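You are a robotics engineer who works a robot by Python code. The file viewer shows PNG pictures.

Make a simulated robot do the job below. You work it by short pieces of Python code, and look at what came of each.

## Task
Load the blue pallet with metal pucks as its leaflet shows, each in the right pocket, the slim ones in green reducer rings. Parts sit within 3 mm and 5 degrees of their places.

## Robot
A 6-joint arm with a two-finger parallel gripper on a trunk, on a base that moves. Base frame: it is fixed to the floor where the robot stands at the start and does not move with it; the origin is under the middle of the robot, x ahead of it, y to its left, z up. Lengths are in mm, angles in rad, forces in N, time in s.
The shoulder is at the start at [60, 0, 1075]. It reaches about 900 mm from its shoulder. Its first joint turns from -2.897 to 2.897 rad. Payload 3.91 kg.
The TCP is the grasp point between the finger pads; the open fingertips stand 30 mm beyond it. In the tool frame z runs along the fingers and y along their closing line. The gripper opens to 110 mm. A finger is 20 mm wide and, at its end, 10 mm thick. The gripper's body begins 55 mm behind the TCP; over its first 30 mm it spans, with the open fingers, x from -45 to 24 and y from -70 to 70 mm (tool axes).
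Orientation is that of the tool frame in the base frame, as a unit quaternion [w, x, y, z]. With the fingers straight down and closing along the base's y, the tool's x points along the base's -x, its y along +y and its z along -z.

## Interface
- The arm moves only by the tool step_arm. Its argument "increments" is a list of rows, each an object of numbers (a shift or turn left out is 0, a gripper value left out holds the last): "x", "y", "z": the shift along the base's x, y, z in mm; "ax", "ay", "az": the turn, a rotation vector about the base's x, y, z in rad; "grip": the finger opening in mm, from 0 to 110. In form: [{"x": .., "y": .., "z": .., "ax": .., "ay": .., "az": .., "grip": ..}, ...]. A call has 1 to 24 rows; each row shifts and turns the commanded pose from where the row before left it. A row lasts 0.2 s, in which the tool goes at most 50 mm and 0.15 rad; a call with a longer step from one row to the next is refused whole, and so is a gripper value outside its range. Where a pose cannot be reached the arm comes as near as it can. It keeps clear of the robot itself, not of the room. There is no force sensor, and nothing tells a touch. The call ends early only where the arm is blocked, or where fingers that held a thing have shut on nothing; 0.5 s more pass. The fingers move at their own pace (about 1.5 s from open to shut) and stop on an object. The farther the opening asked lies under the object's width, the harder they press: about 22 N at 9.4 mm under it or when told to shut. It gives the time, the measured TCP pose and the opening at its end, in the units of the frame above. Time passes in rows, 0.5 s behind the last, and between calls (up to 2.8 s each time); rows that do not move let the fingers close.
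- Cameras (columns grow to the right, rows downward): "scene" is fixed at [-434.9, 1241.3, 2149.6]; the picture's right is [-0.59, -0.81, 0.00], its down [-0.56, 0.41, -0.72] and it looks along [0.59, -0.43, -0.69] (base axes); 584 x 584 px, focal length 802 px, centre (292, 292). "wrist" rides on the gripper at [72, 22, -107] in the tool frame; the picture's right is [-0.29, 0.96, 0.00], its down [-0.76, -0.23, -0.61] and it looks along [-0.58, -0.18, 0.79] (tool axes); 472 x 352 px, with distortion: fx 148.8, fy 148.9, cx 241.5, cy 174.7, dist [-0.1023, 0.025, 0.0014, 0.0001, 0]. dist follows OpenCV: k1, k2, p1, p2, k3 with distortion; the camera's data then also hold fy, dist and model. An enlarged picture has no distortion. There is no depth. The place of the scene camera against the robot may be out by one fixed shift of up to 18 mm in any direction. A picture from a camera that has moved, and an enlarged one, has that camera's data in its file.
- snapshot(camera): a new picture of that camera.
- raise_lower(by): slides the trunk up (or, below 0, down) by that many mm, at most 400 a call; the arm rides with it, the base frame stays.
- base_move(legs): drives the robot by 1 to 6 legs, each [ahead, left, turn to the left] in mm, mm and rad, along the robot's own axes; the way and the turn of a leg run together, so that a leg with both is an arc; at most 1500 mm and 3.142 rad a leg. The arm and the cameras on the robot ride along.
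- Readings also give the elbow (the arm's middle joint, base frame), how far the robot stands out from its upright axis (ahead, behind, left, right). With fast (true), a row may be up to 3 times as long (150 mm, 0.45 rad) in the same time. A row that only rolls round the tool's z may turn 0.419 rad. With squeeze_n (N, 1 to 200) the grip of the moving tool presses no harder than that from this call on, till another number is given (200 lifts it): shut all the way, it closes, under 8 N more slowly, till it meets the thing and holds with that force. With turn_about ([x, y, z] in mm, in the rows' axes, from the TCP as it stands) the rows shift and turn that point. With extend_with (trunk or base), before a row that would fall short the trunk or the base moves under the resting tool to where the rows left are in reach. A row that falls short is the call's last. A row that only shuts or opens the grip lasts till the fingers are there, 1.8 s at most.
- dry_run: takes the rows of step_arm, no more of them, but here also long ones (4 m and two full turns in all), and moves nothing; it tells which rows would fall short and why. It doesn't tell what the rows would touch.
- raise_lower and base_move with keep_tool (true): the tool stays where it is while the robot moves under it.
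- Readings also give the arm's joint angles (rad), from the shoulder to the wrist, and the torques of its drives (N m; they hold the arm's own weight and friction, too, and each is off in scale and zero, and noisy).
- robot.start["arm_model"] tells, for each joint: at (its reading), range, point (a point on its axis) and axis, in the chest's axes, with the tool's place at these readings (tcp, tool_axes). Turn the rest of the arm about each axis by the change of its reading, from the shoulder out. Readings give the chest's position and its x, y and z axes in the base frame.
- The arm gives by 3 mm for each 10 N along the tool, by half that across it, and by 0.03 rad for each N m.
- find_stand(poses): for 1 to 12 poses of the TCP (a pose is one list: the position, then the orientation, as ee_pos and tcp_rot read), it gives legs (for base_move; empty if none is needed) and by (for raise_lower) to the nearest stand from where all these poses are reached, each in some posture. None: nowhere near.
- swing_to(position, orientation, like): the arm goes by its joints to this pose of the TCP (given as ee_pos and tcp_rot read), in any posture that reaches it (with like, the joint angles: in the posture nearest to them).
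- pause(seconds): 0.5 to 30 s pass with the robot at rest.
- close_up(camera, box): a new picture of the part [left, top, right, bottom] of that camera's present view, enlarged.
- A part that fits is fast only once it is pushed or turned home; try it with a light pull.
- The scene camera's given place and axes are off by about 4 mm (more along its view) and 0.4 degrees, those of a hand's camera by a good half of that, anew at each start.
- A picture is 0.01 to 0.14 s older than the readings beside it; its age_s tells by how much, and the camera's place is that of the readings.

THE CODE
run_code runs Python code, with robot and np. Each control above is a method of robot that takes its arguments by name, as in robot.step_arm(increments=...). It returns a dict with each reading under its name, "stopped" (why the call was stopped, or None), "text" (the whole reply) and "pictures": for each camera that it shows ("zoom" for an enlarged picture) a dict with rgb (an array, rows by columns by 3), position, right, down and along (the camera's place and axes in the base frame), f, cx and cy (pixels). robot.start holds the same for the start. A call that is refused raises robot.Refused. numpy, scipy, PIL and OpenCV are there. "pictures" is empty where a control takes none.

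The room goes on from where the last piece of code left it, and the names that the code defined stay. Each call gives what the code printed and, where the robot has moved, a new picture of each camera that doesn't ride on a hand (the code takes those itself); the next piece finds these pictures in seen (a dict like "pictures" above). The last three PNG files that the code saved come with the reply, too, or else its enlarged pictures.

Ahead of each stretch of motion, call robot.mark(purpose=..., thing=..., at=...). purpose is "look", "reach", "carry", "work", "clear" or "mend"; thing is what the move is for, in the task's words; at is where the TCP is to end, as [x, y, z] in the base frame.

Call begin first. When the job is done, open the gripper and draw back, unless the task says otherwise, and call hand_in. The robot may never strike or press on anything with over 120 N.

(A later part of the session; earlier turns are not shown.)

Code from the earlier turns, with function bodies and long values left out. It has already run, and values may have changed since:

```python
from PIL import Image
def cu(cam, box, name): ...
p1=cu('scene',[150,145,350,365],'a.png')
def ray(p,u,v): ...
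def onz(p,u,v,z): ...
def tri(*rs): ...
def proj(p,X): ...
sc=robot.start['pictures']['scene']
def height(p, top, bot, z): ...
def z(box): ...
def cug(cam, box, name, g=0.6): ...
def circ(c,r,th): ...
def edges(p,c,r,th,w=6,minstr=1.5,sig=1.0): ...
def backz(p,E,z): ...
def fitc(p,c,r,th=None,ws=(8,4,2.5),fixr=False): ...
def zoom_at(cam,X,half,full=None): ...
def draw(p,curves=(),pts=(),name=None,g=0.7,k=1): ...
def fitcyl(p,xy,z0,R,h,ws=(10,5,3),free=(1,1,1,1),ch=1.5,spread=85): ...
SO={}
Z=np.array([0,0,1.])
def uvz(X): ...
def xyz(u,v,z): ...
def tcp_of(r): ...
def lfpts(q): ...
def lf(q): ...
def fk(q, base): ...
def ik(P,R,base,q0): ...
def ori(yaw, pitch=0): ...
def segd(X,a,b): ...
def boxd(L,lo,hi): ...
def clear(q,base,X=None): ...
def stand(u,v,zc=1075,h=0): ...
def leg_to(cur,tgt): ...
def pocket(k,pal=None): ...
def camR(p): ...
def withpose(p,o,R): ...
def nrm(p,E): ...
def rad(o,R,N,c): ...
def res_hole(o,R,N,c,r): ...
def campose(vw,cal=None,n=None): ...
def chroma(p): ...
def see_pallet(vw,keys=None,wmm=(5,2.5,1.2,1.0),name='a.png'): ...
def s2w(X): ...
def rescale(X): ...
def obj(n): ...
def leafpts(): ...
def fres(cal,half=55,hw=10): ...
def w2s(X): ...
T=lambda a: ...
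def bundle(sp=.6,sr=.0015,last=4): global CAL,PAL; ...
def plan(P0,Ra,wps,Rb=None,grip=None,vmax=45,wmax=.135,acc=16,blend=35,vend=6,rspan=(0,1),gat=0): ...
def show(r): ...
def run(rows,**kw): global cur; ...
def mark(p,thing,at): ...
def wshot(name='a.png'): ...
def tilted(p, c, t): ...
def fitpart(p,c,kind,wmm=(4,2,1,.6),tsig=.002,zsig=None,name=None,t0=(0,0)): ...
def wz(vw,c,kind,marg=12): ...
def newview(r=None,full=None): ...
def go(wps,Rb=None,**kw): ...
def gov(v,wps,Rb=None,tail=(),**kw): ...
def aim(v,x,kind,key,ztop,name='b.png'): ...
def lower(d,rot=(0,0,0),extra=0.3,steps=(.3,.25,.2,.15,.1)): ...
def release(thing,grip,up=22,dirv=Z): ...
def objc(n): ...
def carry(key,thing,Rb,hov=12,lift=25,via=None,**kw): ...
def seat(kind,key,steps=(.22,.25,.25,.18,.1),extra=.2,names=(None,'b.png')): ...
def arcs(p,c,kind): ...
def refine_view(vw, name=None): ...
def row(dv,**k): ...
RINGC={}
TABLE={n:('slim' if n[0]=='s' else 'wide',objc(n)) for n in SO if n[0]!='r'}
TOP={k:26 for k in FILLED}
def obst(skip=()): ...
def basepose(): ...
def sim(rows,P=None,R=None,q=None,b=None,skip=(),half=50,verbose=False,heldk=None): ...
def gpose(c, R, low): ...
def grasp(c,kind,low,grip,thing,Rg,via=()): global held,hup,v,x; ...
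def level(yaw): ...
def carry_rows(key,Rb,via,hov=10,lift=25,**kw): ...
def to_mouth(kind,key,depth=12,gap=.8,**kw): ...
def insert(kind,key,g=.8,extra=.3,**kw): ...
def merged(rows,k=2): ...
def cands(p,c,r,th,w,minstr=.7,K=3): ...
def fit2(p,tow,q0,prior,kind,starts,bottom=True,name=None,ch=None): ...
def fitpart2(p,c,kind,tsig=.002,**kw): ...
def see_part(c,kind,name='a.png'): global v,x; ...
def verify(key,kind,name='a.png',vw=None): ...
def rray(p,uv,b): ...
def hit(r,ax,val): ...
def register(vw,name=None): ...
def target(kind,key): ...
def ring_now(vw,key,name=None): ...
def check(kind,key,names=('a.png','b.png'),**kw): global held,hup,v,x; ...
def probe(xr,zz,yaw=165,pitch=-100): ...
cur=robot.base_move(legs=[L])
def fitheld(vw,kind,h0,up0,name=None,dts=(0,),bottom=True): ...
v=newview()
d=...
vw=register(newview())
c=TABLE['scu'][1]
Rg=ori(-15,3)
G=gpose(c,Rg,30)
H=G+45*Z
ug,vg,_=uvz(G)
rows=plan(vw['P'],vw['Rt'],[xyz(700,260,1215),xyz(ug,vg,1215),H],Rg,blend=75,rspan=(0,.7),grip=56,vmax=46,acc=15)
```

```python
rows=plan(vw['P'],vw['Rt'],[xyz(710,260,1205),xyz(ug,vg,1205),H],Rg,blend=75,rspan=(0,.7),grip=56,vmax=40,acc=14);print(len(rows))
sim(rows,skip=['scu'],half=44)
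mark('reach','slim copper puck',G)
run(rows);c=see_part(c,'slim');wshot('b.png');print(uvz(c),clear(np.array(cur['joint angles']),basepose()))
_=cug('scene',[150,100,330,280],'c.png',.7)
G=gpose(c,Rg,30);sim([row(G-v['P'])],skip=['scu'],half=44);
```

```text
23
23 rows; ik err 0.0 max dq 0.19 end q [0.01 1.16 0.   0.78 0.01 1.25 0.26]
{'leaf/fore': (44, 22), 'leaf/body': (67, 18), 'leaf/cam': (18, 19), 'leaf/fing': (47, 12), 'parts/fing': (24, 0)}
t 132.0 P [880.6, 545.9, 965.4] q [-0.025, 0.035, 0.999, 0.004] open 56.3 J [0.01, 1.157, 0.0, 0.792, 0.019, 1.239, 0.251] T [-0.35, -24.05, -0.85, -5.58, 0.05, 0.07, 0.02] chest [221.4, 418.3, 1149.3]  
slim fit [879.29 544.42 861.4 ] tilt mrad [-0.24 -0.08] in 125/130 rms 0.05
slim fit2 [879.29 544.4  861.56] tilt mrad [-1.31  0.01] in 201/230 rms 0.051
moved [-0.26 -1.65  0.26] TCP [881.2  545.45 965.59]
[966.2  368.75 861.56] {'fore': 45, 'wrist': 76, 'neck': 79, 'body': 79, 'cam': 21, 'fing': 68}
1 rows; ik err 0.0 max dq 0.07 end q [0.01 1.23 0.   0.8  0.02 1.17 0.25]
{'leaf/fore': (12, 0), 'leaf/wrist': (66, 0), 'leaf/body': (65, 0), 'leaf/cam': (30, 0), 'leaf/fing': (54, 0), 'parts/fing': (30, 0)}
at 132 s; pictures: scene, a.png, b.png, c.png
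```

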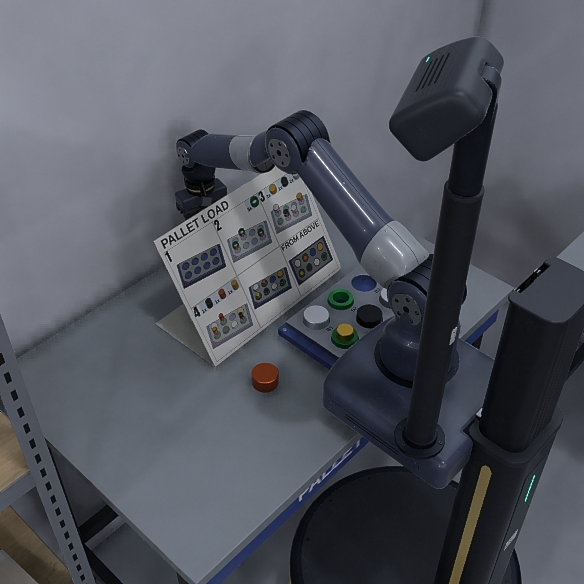

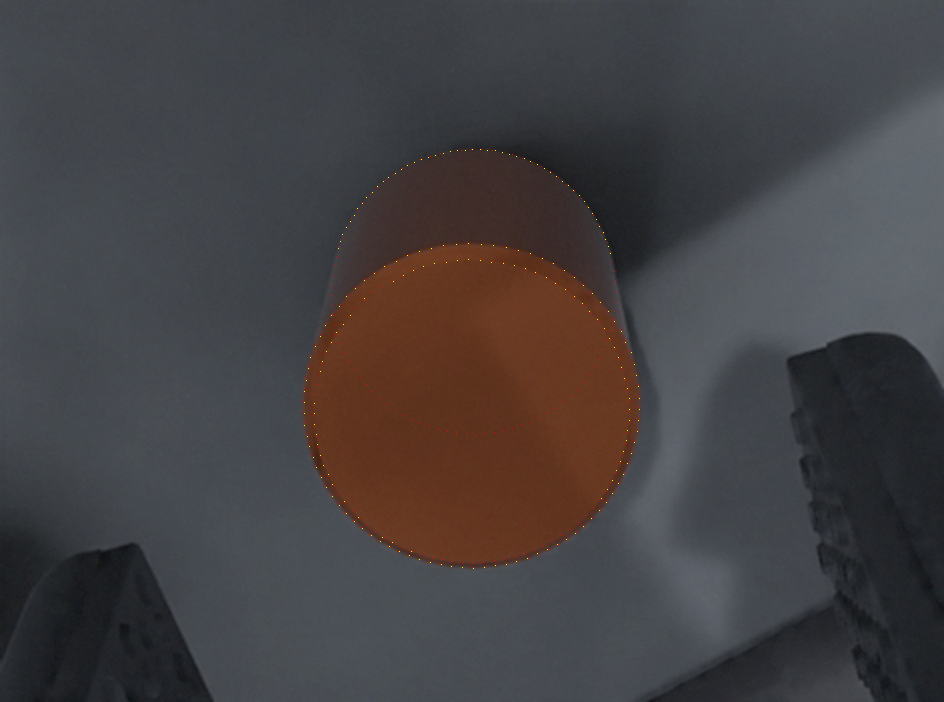

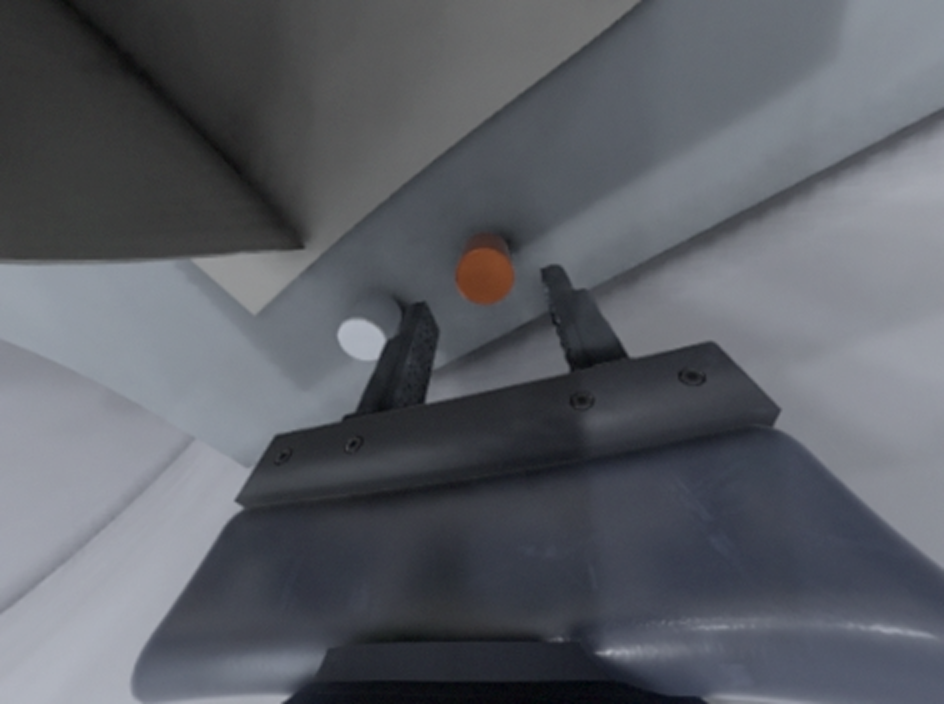

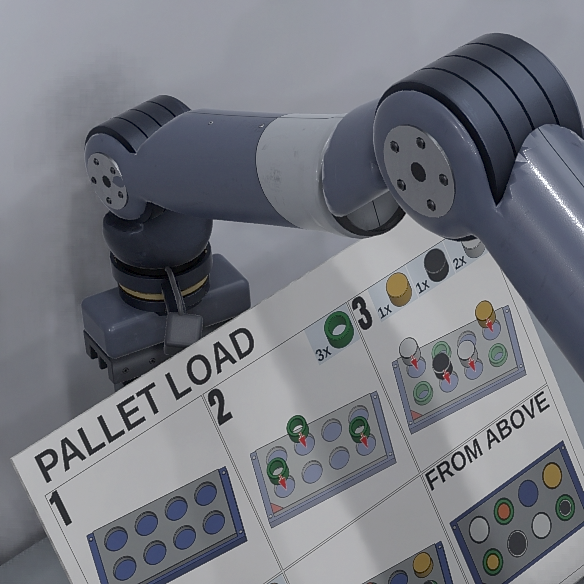

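```python
ok=grasp(c,'slim',29.5,18,'slim copper puck',Rg);print(ok,clear(np.array(cur['joint angles']),basepose()))
_=cug('scene',[150,100,330,280],'a.png',.7)
P=v['P'];rows,H=carry_rows('B2',level(-18),[np.r_[P[:2],1228],xyz(715,310,1228)],hov=23,lift=40,blend=75,acc=14,vmax=42)
sim(rows,skip=['scu'],half=32,heldk='slim',verbose=True);print(robot.dry_run(increments=merged(rows)+[row([0,0,-37])])['text'])
```

```text
slim fit [879.29 544.44 861.57] tilt mrad [-0.25 -0.1 ] in 126/130 rms 0.05
slim fit2 [879.3  544.4  861.58] tilt mrad [-1.43 -0.22] in 200/230 rms 0.045
moved [0.01 0.   0.02] TCP [881.2  545.45 965.59]
4 rows
t 133.7 P [881.6, 544.7, 922.8] q [-0.026, 0.036, 0.999, 0.002] open 35.5 J [0.012, 1.222, 0.0, 0.803, 0.019, 1.166, 0.25] T [-0.45, -23.61, -0.73, -5.47, 0.01, 0.12, 0.04] chest [221.5, 418.3, 1149.3]  
slim fit2 [879.07 545.26 861.23] tilt mrad [ 1.09 -1.17] in 198/230 rms 0.052
turned -1.1
held [-3.03  0.27 60.65]
True {'fore': 12, 'wrist': 66, 'neck': 79, 'body': 65, 'cam': 30, 'fing': 50}
0 [966.1  369.1  934.53] [0.01 1.2  0.   0.81 0.02 1.18 0.25] 0.0
1 [966.1 369.1 960.5] [0.01 1.16 0.   0.81 0.02 1.22 0.25] 0.0
2 [966.1  369.1  998.95] [0.01 1.1  0.   0.79 0.02 1.29 0.25] 0.0
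3 [ 966.1   369.1  1040.03] [0.01 1.05 0.   0.76 0.02 1.37 0.25] 0.0
4 [ 966.1   369.1  1081.11] [0.01 1.01 0.   0.72 0.02 1.46 0.26] 0.0
5 [ 966.1  369.1 1122.2] [0.01 0.98 0.   0.65 0.02 1.56 0.26] 0.0
6 [ 965.73  369.02 1163.27] [0.01 0.97 0.   0.55 0.02 1.67 0.27] 0.0
7 [ 953.69  366.18 1201.93] [0.02 0.92 0.   0.53 0.02 1.74 0.27] 0.0
8 [ 921.27  358.55 1224.48] [0.03 0.79 0.   0.68 0.02 1.72 0.26] 0.0
9 [ 881.56  349.21 1228.  ] [0.05 0.66 0.   0.89 0.01 1.64 0.24] 0.0
10 [ 841.57  339.79 1228.  ] [0.07 0.54 0.   1.07 0.01 1.58 0.22] 0.0
11 [ 801.58  330.38 1228.  ] [0.1  0.43 0.   1.23 0.01 1.53 0.2 ] 0.0
12 [ 761.76  320.95 1225.47] [0.13 0.33 0.   1.37 0.01 1.49 0.17] 0.0
13 [ 724.81  311.91 1210.64] [0.16 0.25 0.   1.52 0.01 1.43 0.14] 0.0
14 [ 696.34  304.57 1182.32] [0.2  0.2  0.   1.66 0.01 1.33 0.11] 0.0
15 [ 677.32  299.27 1146.38] [0.22 0.2  0.   1.78 0.   1.21 0.09] 0.0
16 [ 660.22  294.4  1109.34] [0.25 0.22 0.   1.89 0.   1.09 0.07] 0.0
17 [ 643.23  289.56 1072.25] [0.28 0.26 0.   1.98 0.   0.95 0.04] 0.0
18 [ 628.55  285.38 1037.01] [0.3  0.32 0.   2.06 0.   0.82 0.02] 0.0
19 [ 619.78  282.88 1009.17] [ 0.32  0.38  0.    2.11 -0.    0.71  0.  ] 0.0
20 [618.42 282.49 989.35] [ 0.32  0.44  0.    2.12 -0.    0.63 -0.  ] 0.0
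21 [618.42 282.49 978.78] [ 0.32  0.47  0.    2.13 -0.    0.59 -0.  ] 0.0
22 rows; ik err 0.0 max dq 0.21 end q [ 0.32  0.47  0.    2.13 -0.    0.59 -0.  ]
{'leaf/fore': (21, 0), 'leaf/wrist': (66, 0), 'leaf/body': (66, 3), 'leaf/cam': (17, 2), 'leaf/fing': (64, 0), 'leaf/held': (40, 10), 'parts/fing': (39, 21), 'parts/held': (9, 21)}
every row is in reach
at 134 s; pictures: scene, c.png, a.png
```

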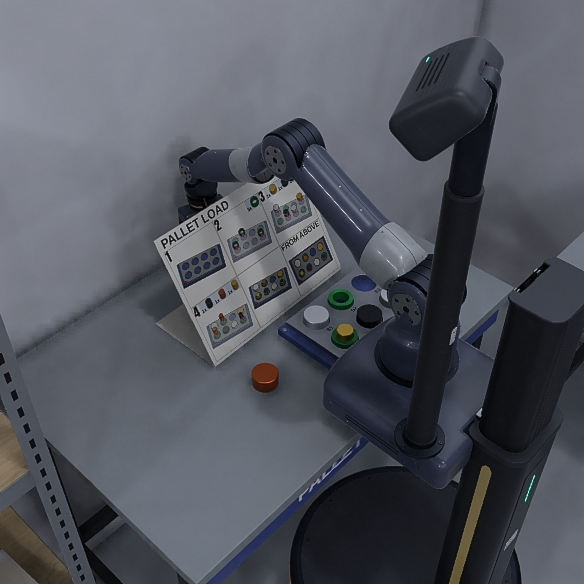

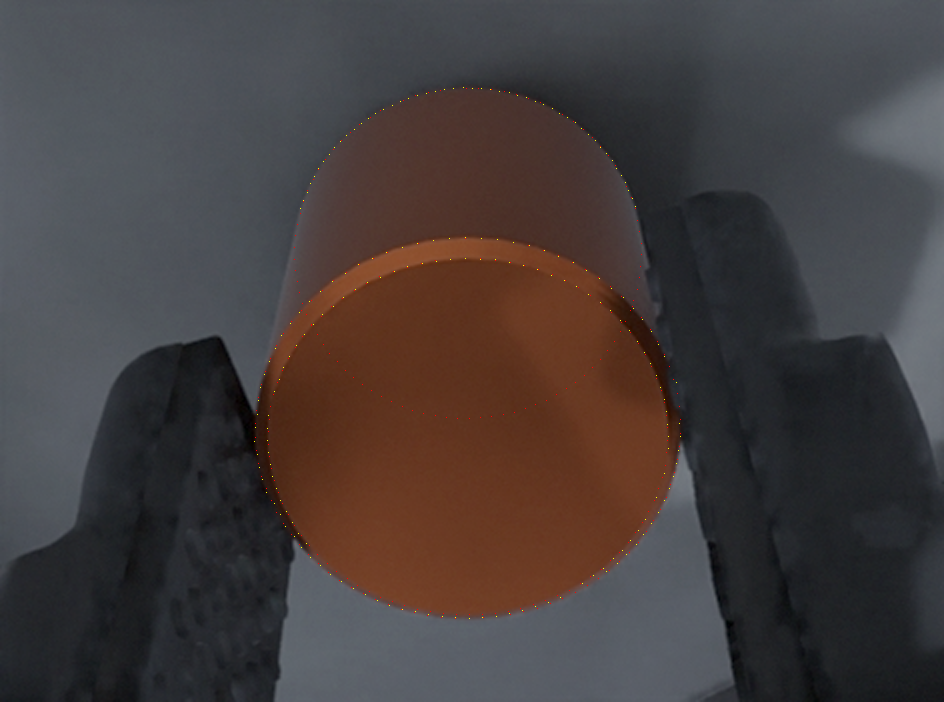

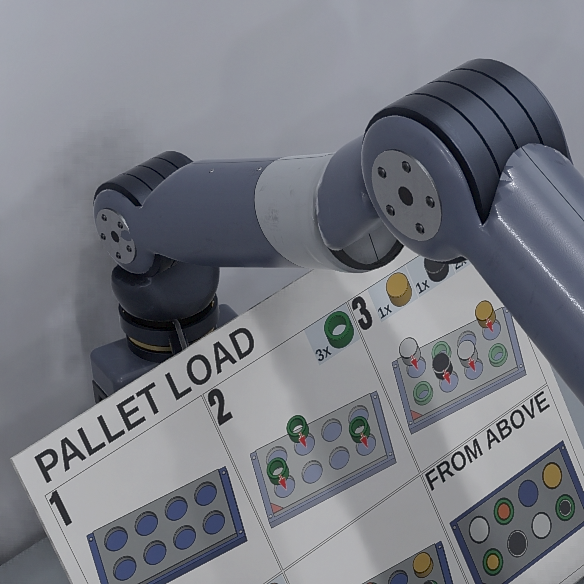

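```python
mark('carry','slim copper puck into the ring in B2',H-36*Z)
run(rows);d=check('slim','B2',dts=(-.05,0,.05))
```

```text
t 139.2 P [555.8, 393.7, 978.3] q [-0.024, 0.062, 0.998, 0.002] open 35.5 J [0.318, 0.476, 0.0, 2.122, 0.0, 0.593, 0.003] T [-0.67, -11.49, -0.86, -2.97, 0.02, 0.2, 0.04] chest [220.0, 416.9, 1149.2]  
rims A1:46/-0.01 A2:47/-0.03 A3:48/+0.00 A4:50/-0.03 B1:48/+0.00 B2:49/-0.03 B3:58/-0.02 B4:50/-0.03 n [-0.68 -0.03 -0.14] [ 0.35 -0.72 -0.88]
ring fit2 [553.85 394.72 881.53] tilt mrad [0.04 0.09] in 106/170 rms 0.057
ring off [ -0.05   0.35 -13.53]
slim fit2 [555.51 393.29 917.95] tilt mrad [-2.5  -1.98] in 199/230 rms 0.054
turned 1.5
to floor [ -1.66   1.43 -36.42] (along closing 1.21, across 1.82) held [-2.98  0.26 60.5 ] was [-3.03  0.27 60.65]
at 139 s; pictures: scene, a.png, b.png
```

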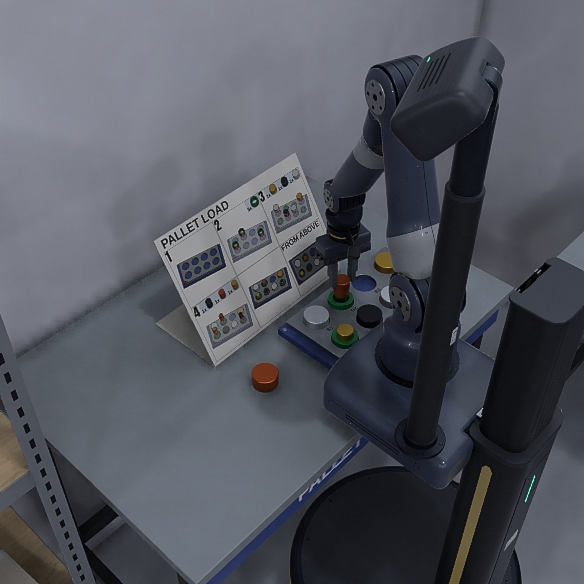

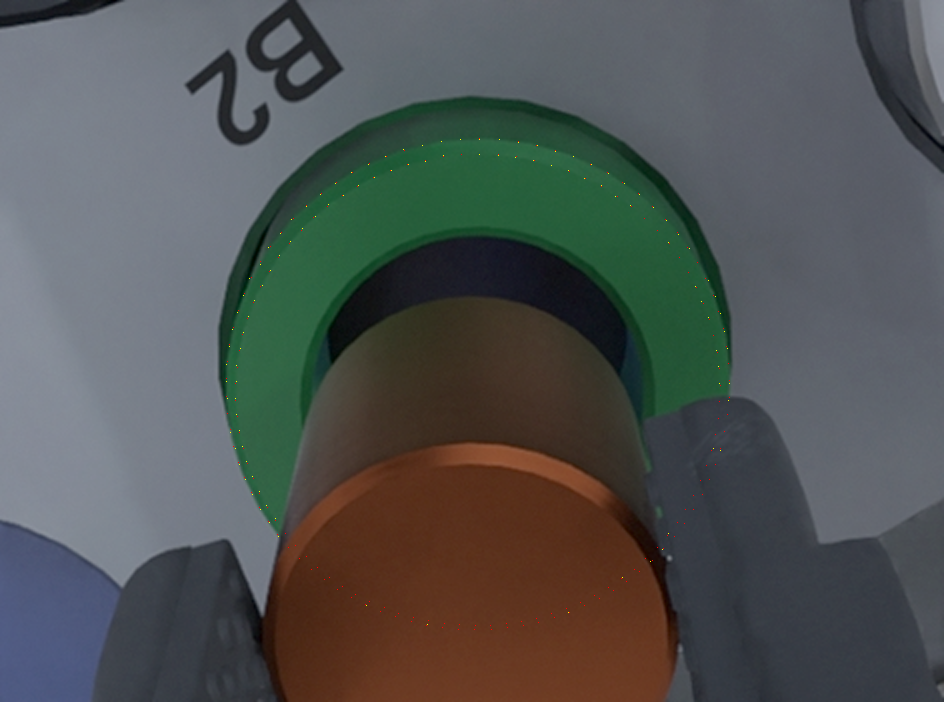

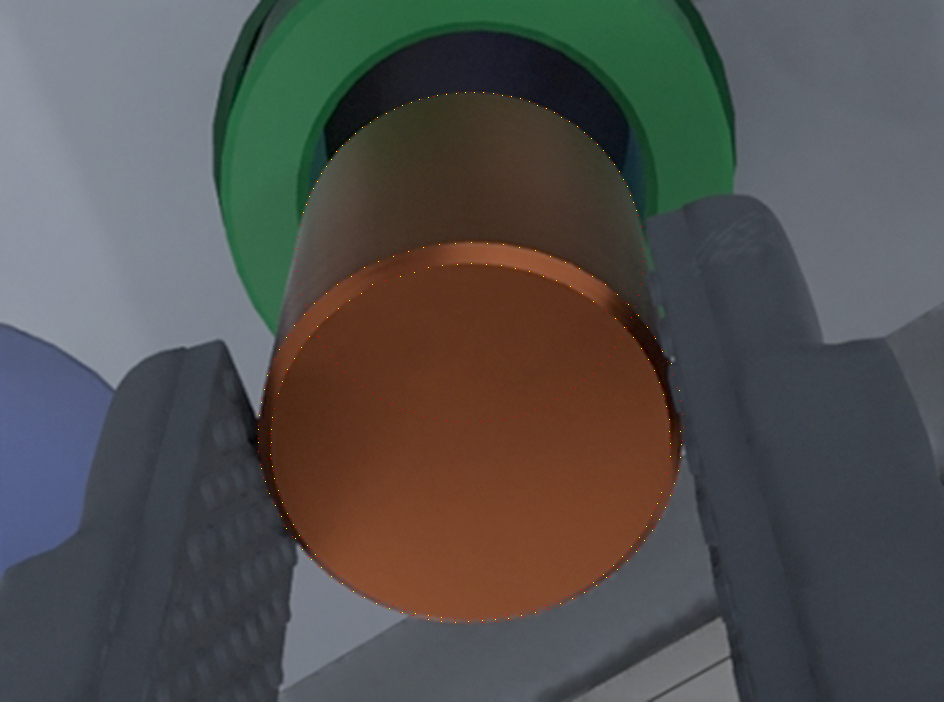

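```python
d=check('slim','B2',names=(None,None));d=d*[.9,.65,1]
d=to_mouth('slim','B2',depth=26)
if np.linalg.norm(d[:2])<.75: d=insert('slim','B2',g=.5,extra=-.3)
```

```text
rims A1:46/-0.01 A2:47/-0.03 A3:48/-0.00 A4:50/-0.03 B1:48/+0.00 B2:49/-0.03 B3:58/-0.02 B4:50/-0.02 n [-0.69 -0.02 -0.14] [ 0.3  -0.74 -0.87]
ring fit2 [553.85 394.74 881.63] tilt mrad [0.05 0.01] in 111/162 rms 0.073
ring off [ -0.06   0.37 -13.42]
slim fit2 [555.5  393.29 917.98] tilt mrad [-2.93 -2.08] in 199/230 rms 0.055
turned -0.1
to floor [ -1.66   1.45 -36.34] (along closing 1.24, across 1.82) held [-2.97  0.25 60.47] was [-2.98  0.26 60.5 ]
t 139.9 P [554.2, 394.1, 970.8] q [-0.025, 0.062, 0.998, 0.003] open 35.5 J [0.316, 0.504, 0.0, 2.129, 0.0, 0.559, 0.003] T [-0.71, -12.64, -0.94, -2.49, 0.02, 0.13, 0.03] chest [220.1, 416.9, 1149.2]  
rims A1:45/-0.02 A2:47/-0.02 A3:48/+0.01 A4:50/-0.03 B1:47/+0.02 B2:46/-0.02 B3:59/-0.02 B4:50/-0.02 n [-1.01 -1.99 -0.45] [ 0.29 -0.83 -0.34]
ring fit2 [553.89 394.79 881.65] tilt mrad [-0.01  0.01] in 108/170 rms 0.064
ring off [ -0.01   0.42 -13.4 ]
slim fit2 [554.26 393.95 908.65] tilt mrad [-2.97 -0.62] in 202/230 rms 0.053
turned 0.2
to floor [ -0.37   0.84 -27.  ] (along closing 0.79, across 0.47) held [-2.98  0.25 60.51] was [-2.97  0.25 60.47]
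at 140 s; pictures: scene, a.png
```

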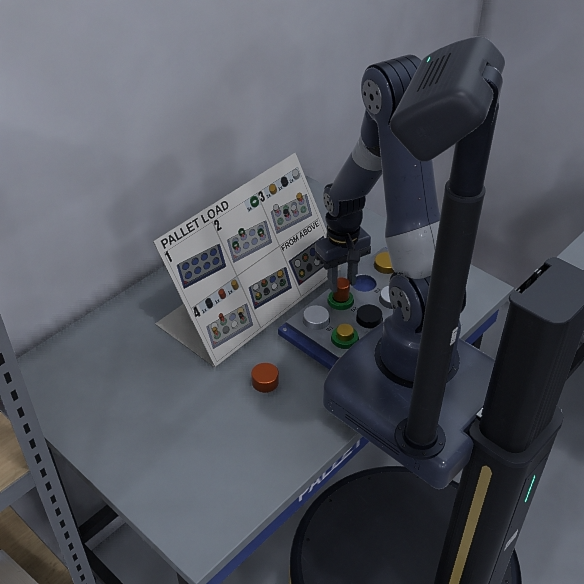

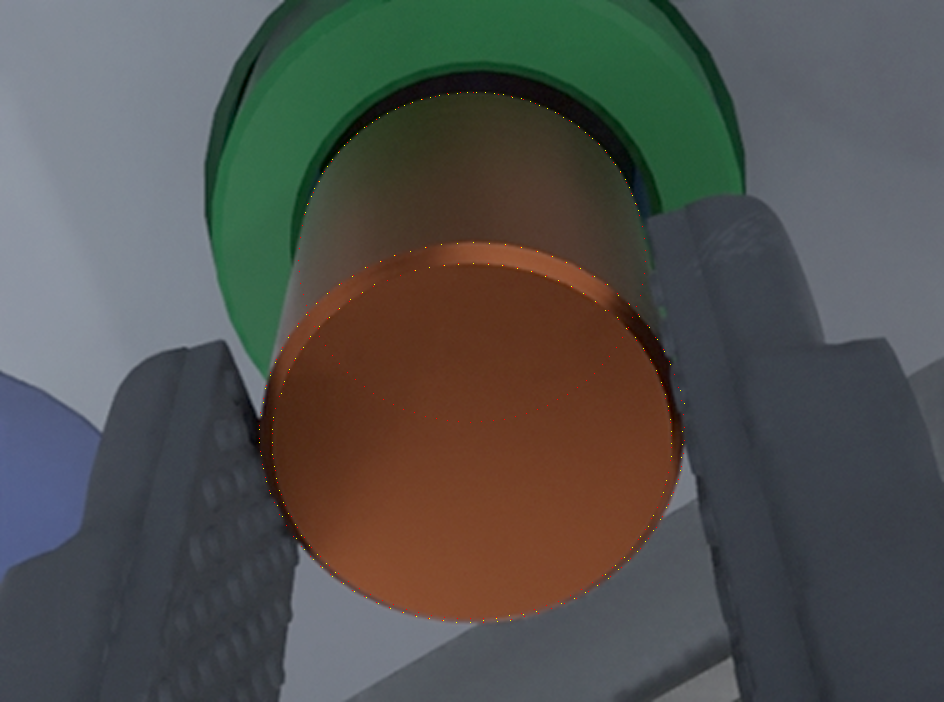

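```python
d=insert('slim','B2',g=.9,extra=-.3)
```

```text
t 141.6 P [554.8, 395.6, 944.4] q [-0.025, 0.062, 0.998, 0.003] open 35.5 J [0.316, 0.595, 0.0, 2.131, 0.0, 0.464, 0.005] T [-0.28, -13.3, -0.8, -1.51, 0.08, 0.08, -0.03] chest [220.1, 416.9, 1149.2]  
rims A1:41/-0.01 A2:43/-0.03 A3:48/+0.01 A4:50/-0.03 B1:46/-0.01 B2:42/-0.01 B3:57/-0.02 B4:45/-0.03 n [-0.36 -0.4  -0.21] [ 1.8  -0.44  0.24]
ring fit2 [553.92 394.26 881.58] tilt mrad [ 0.01 -0.02] in 103/162 rms 0.068
ring off [  0.02  -0.11 -13.48]
slim fit2 [554.57 394.27 882.31] tilt mrad [-0.44 -1.26] in 146/180 rms 0.057
turned 0.4
to floor [-0.65 -0.01 -0.73] (along closing -0.09, across 0.64) held [-2.86  0.39 60.32] was [-2.98  0.25 60.51]
at 142 s; pictures: scene, b.png
```

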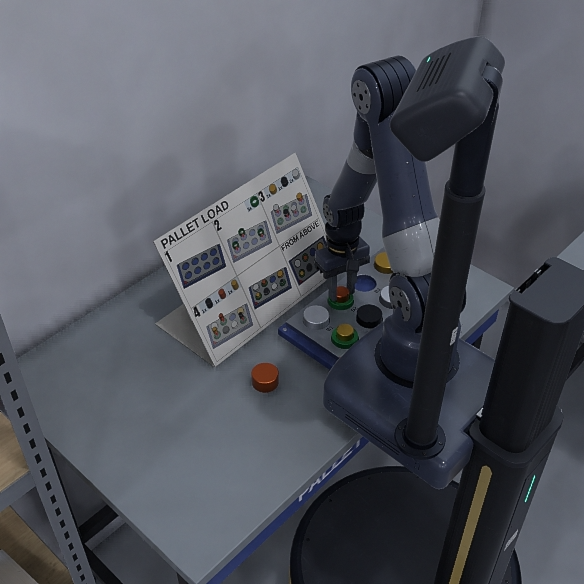

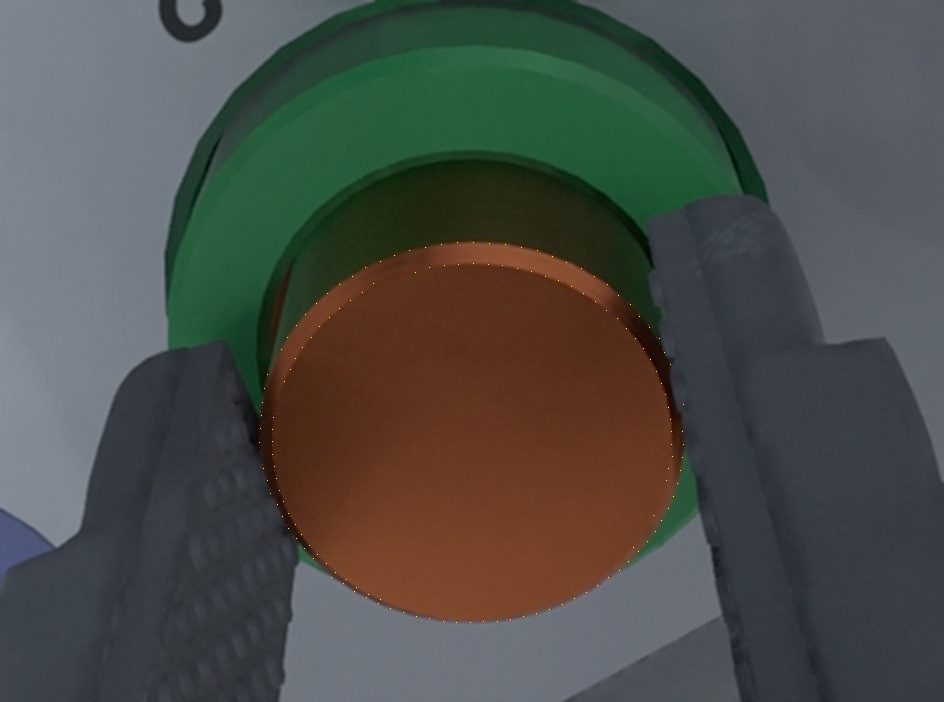

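```python
vw=newview();E=vw['P']+150*Z;mark('clear','loaded pallet',E)
run([{'grip':56.}]+plan(vw['P'],vw['Rt'],[E],grip=110,gat=.35));TOP['B2']=42
vw=register(newview())
for k,kind in[('A1','ring'),('A1','slim'),('A2','wide'),('A3','wide'),('A4','ring'),('A4','slim'),('B1','wide'),('B2','ring'),('B2','slim'),('B4','wide')]: _=verify(k,kind,None,vw)
_=cug('wrist',[110,5,350,185],'a.png',.8);_=cug('scene',[150,145,420,415],'b.png',.75)
pl=robot.close_up(camera='scene',box=[150,145,350,365])['pictures']['zoom']
Image.fromarray(np.hstack([p1['rgb'],pl['rgb']])).save('c.png')
q,E_,e=fitcyl(zoom_at('scene',np.r_[SO['cu'][:2],884],30,sc),SO['cu'][:2],868,27.8,32.5);print('spare copper',q[:2]-SO['cu'][:2])
```

```text
t 144.4 P [553.0, 393.9, 1093.7] q [-0.029, 0.067, 0.997, -0.001] open 109.9 J [0.318, 0.159, 0.0, 2.018, -0.003, 1.023, 0.016] T [-0.22, -7.69, -0.95, -4.68, 0.03, 0.02, -0.05] chest [219.6, 416.9, 1149.2]  
rims A1:50/-0.03 A2:50/-0.09 B1:49/+0.01 B2:50/-0.03 n [ 1.5  -0.34  0.32] [-0.24 -0.58 -0.29]
ring fit2 [458.14 458.71 882.06] tilt mrad [-6.93  2.53] in 164/180 rms 0.051
== A1 ring off its place by [ 0.64 -0.11 -1.  ]
slim fit2 [458.58 458.89 882.62] tilt mrad [-3.7 -1.6] in 178/180 rms 0.047
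== A1 slim off its place by [ 1.08  0.07 -0.44]
wide fit2 [473.74 379.38 882.19] tilt mrad [10.14 -0.72] in 165/180 rms 0.059
== A2 wide off its place by [ 0.26  0.99 -0.86]
wide fit2 [490.08 298.54 882.97] tilt mrad [-1.2  -2.12] in 161/180 rms 0.062
== A3 wide off its place by [ 0.62  0.58 -0.08]
ring fit2 [505.61 218.39 882.19] tilt mrad [-1.84  0.01] in 130/168 rms 0.062
== A4 ring off its place by [ 0.17  0.86 -0.87]
slim fit2 [506.13 218.92 882.15] tilt mrad [ 1.25 -0.05] in 156/180 rms 0.059
== A4 slim off its place by [ 0.69  1.38 -0.91]
wide fit2 [538.07 474.83 882.27] tilt mrad [-1.8  -0.52] in 153/180 rms 0.047
== B1 wide off its place by [ 0.14  0.03 -0.79]
ring fit2 [554.18 394.3  881.79] tilt mrad [-1.14 -6.14] in 136/180 rms 0.065
== B2 ring off its place by [ 0.28 -0.07 -1.26]
slim fit2 [553.05 394.56 882.71] tilt mrad [ 5.33 12.32] in 176/180 rms 0.062
== B2 slim off its place by [-0.86  0.19 -0.34]
wide fit2 [585.34 234.34 881.98] tilt mrad [-1.07  0.29] in 126/174 rms 0.070
== B4 wide off its place by [-0.53  0.83 -1.08]
spare copper [ 0.06 -0.  ]
at 144 s; pictures: scene, a.png, b.png, c.png
```

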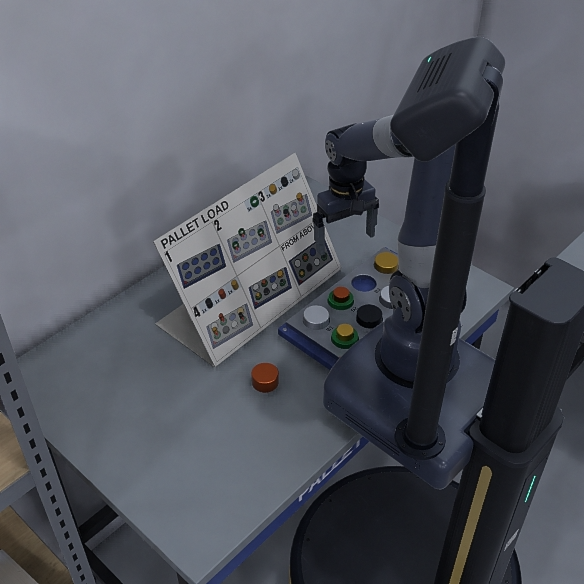

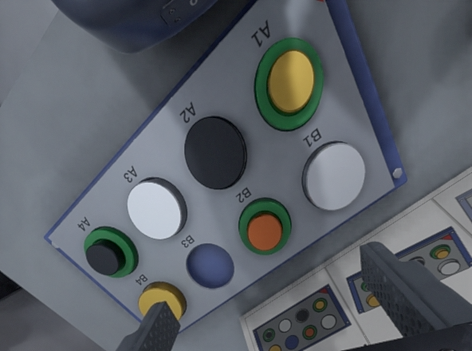

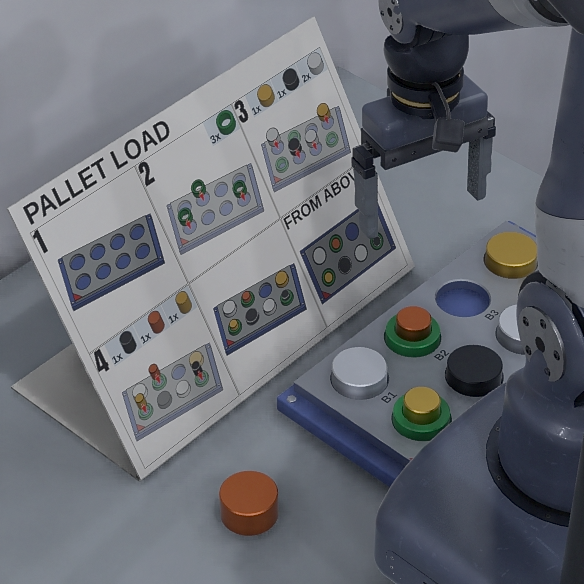

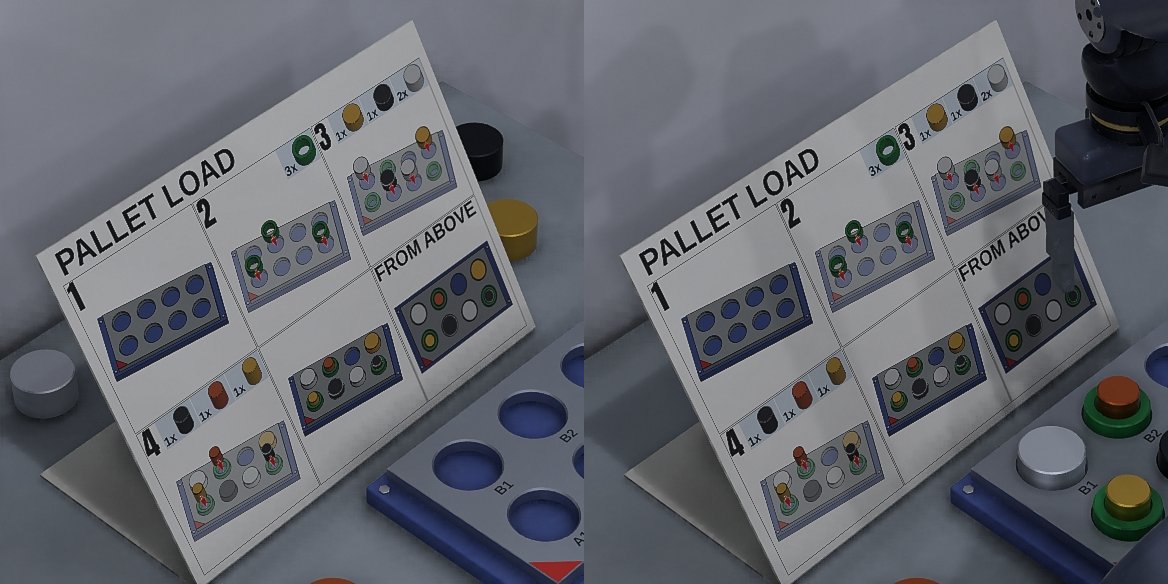

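Request:
hand_in()

```text
Handed in.
```

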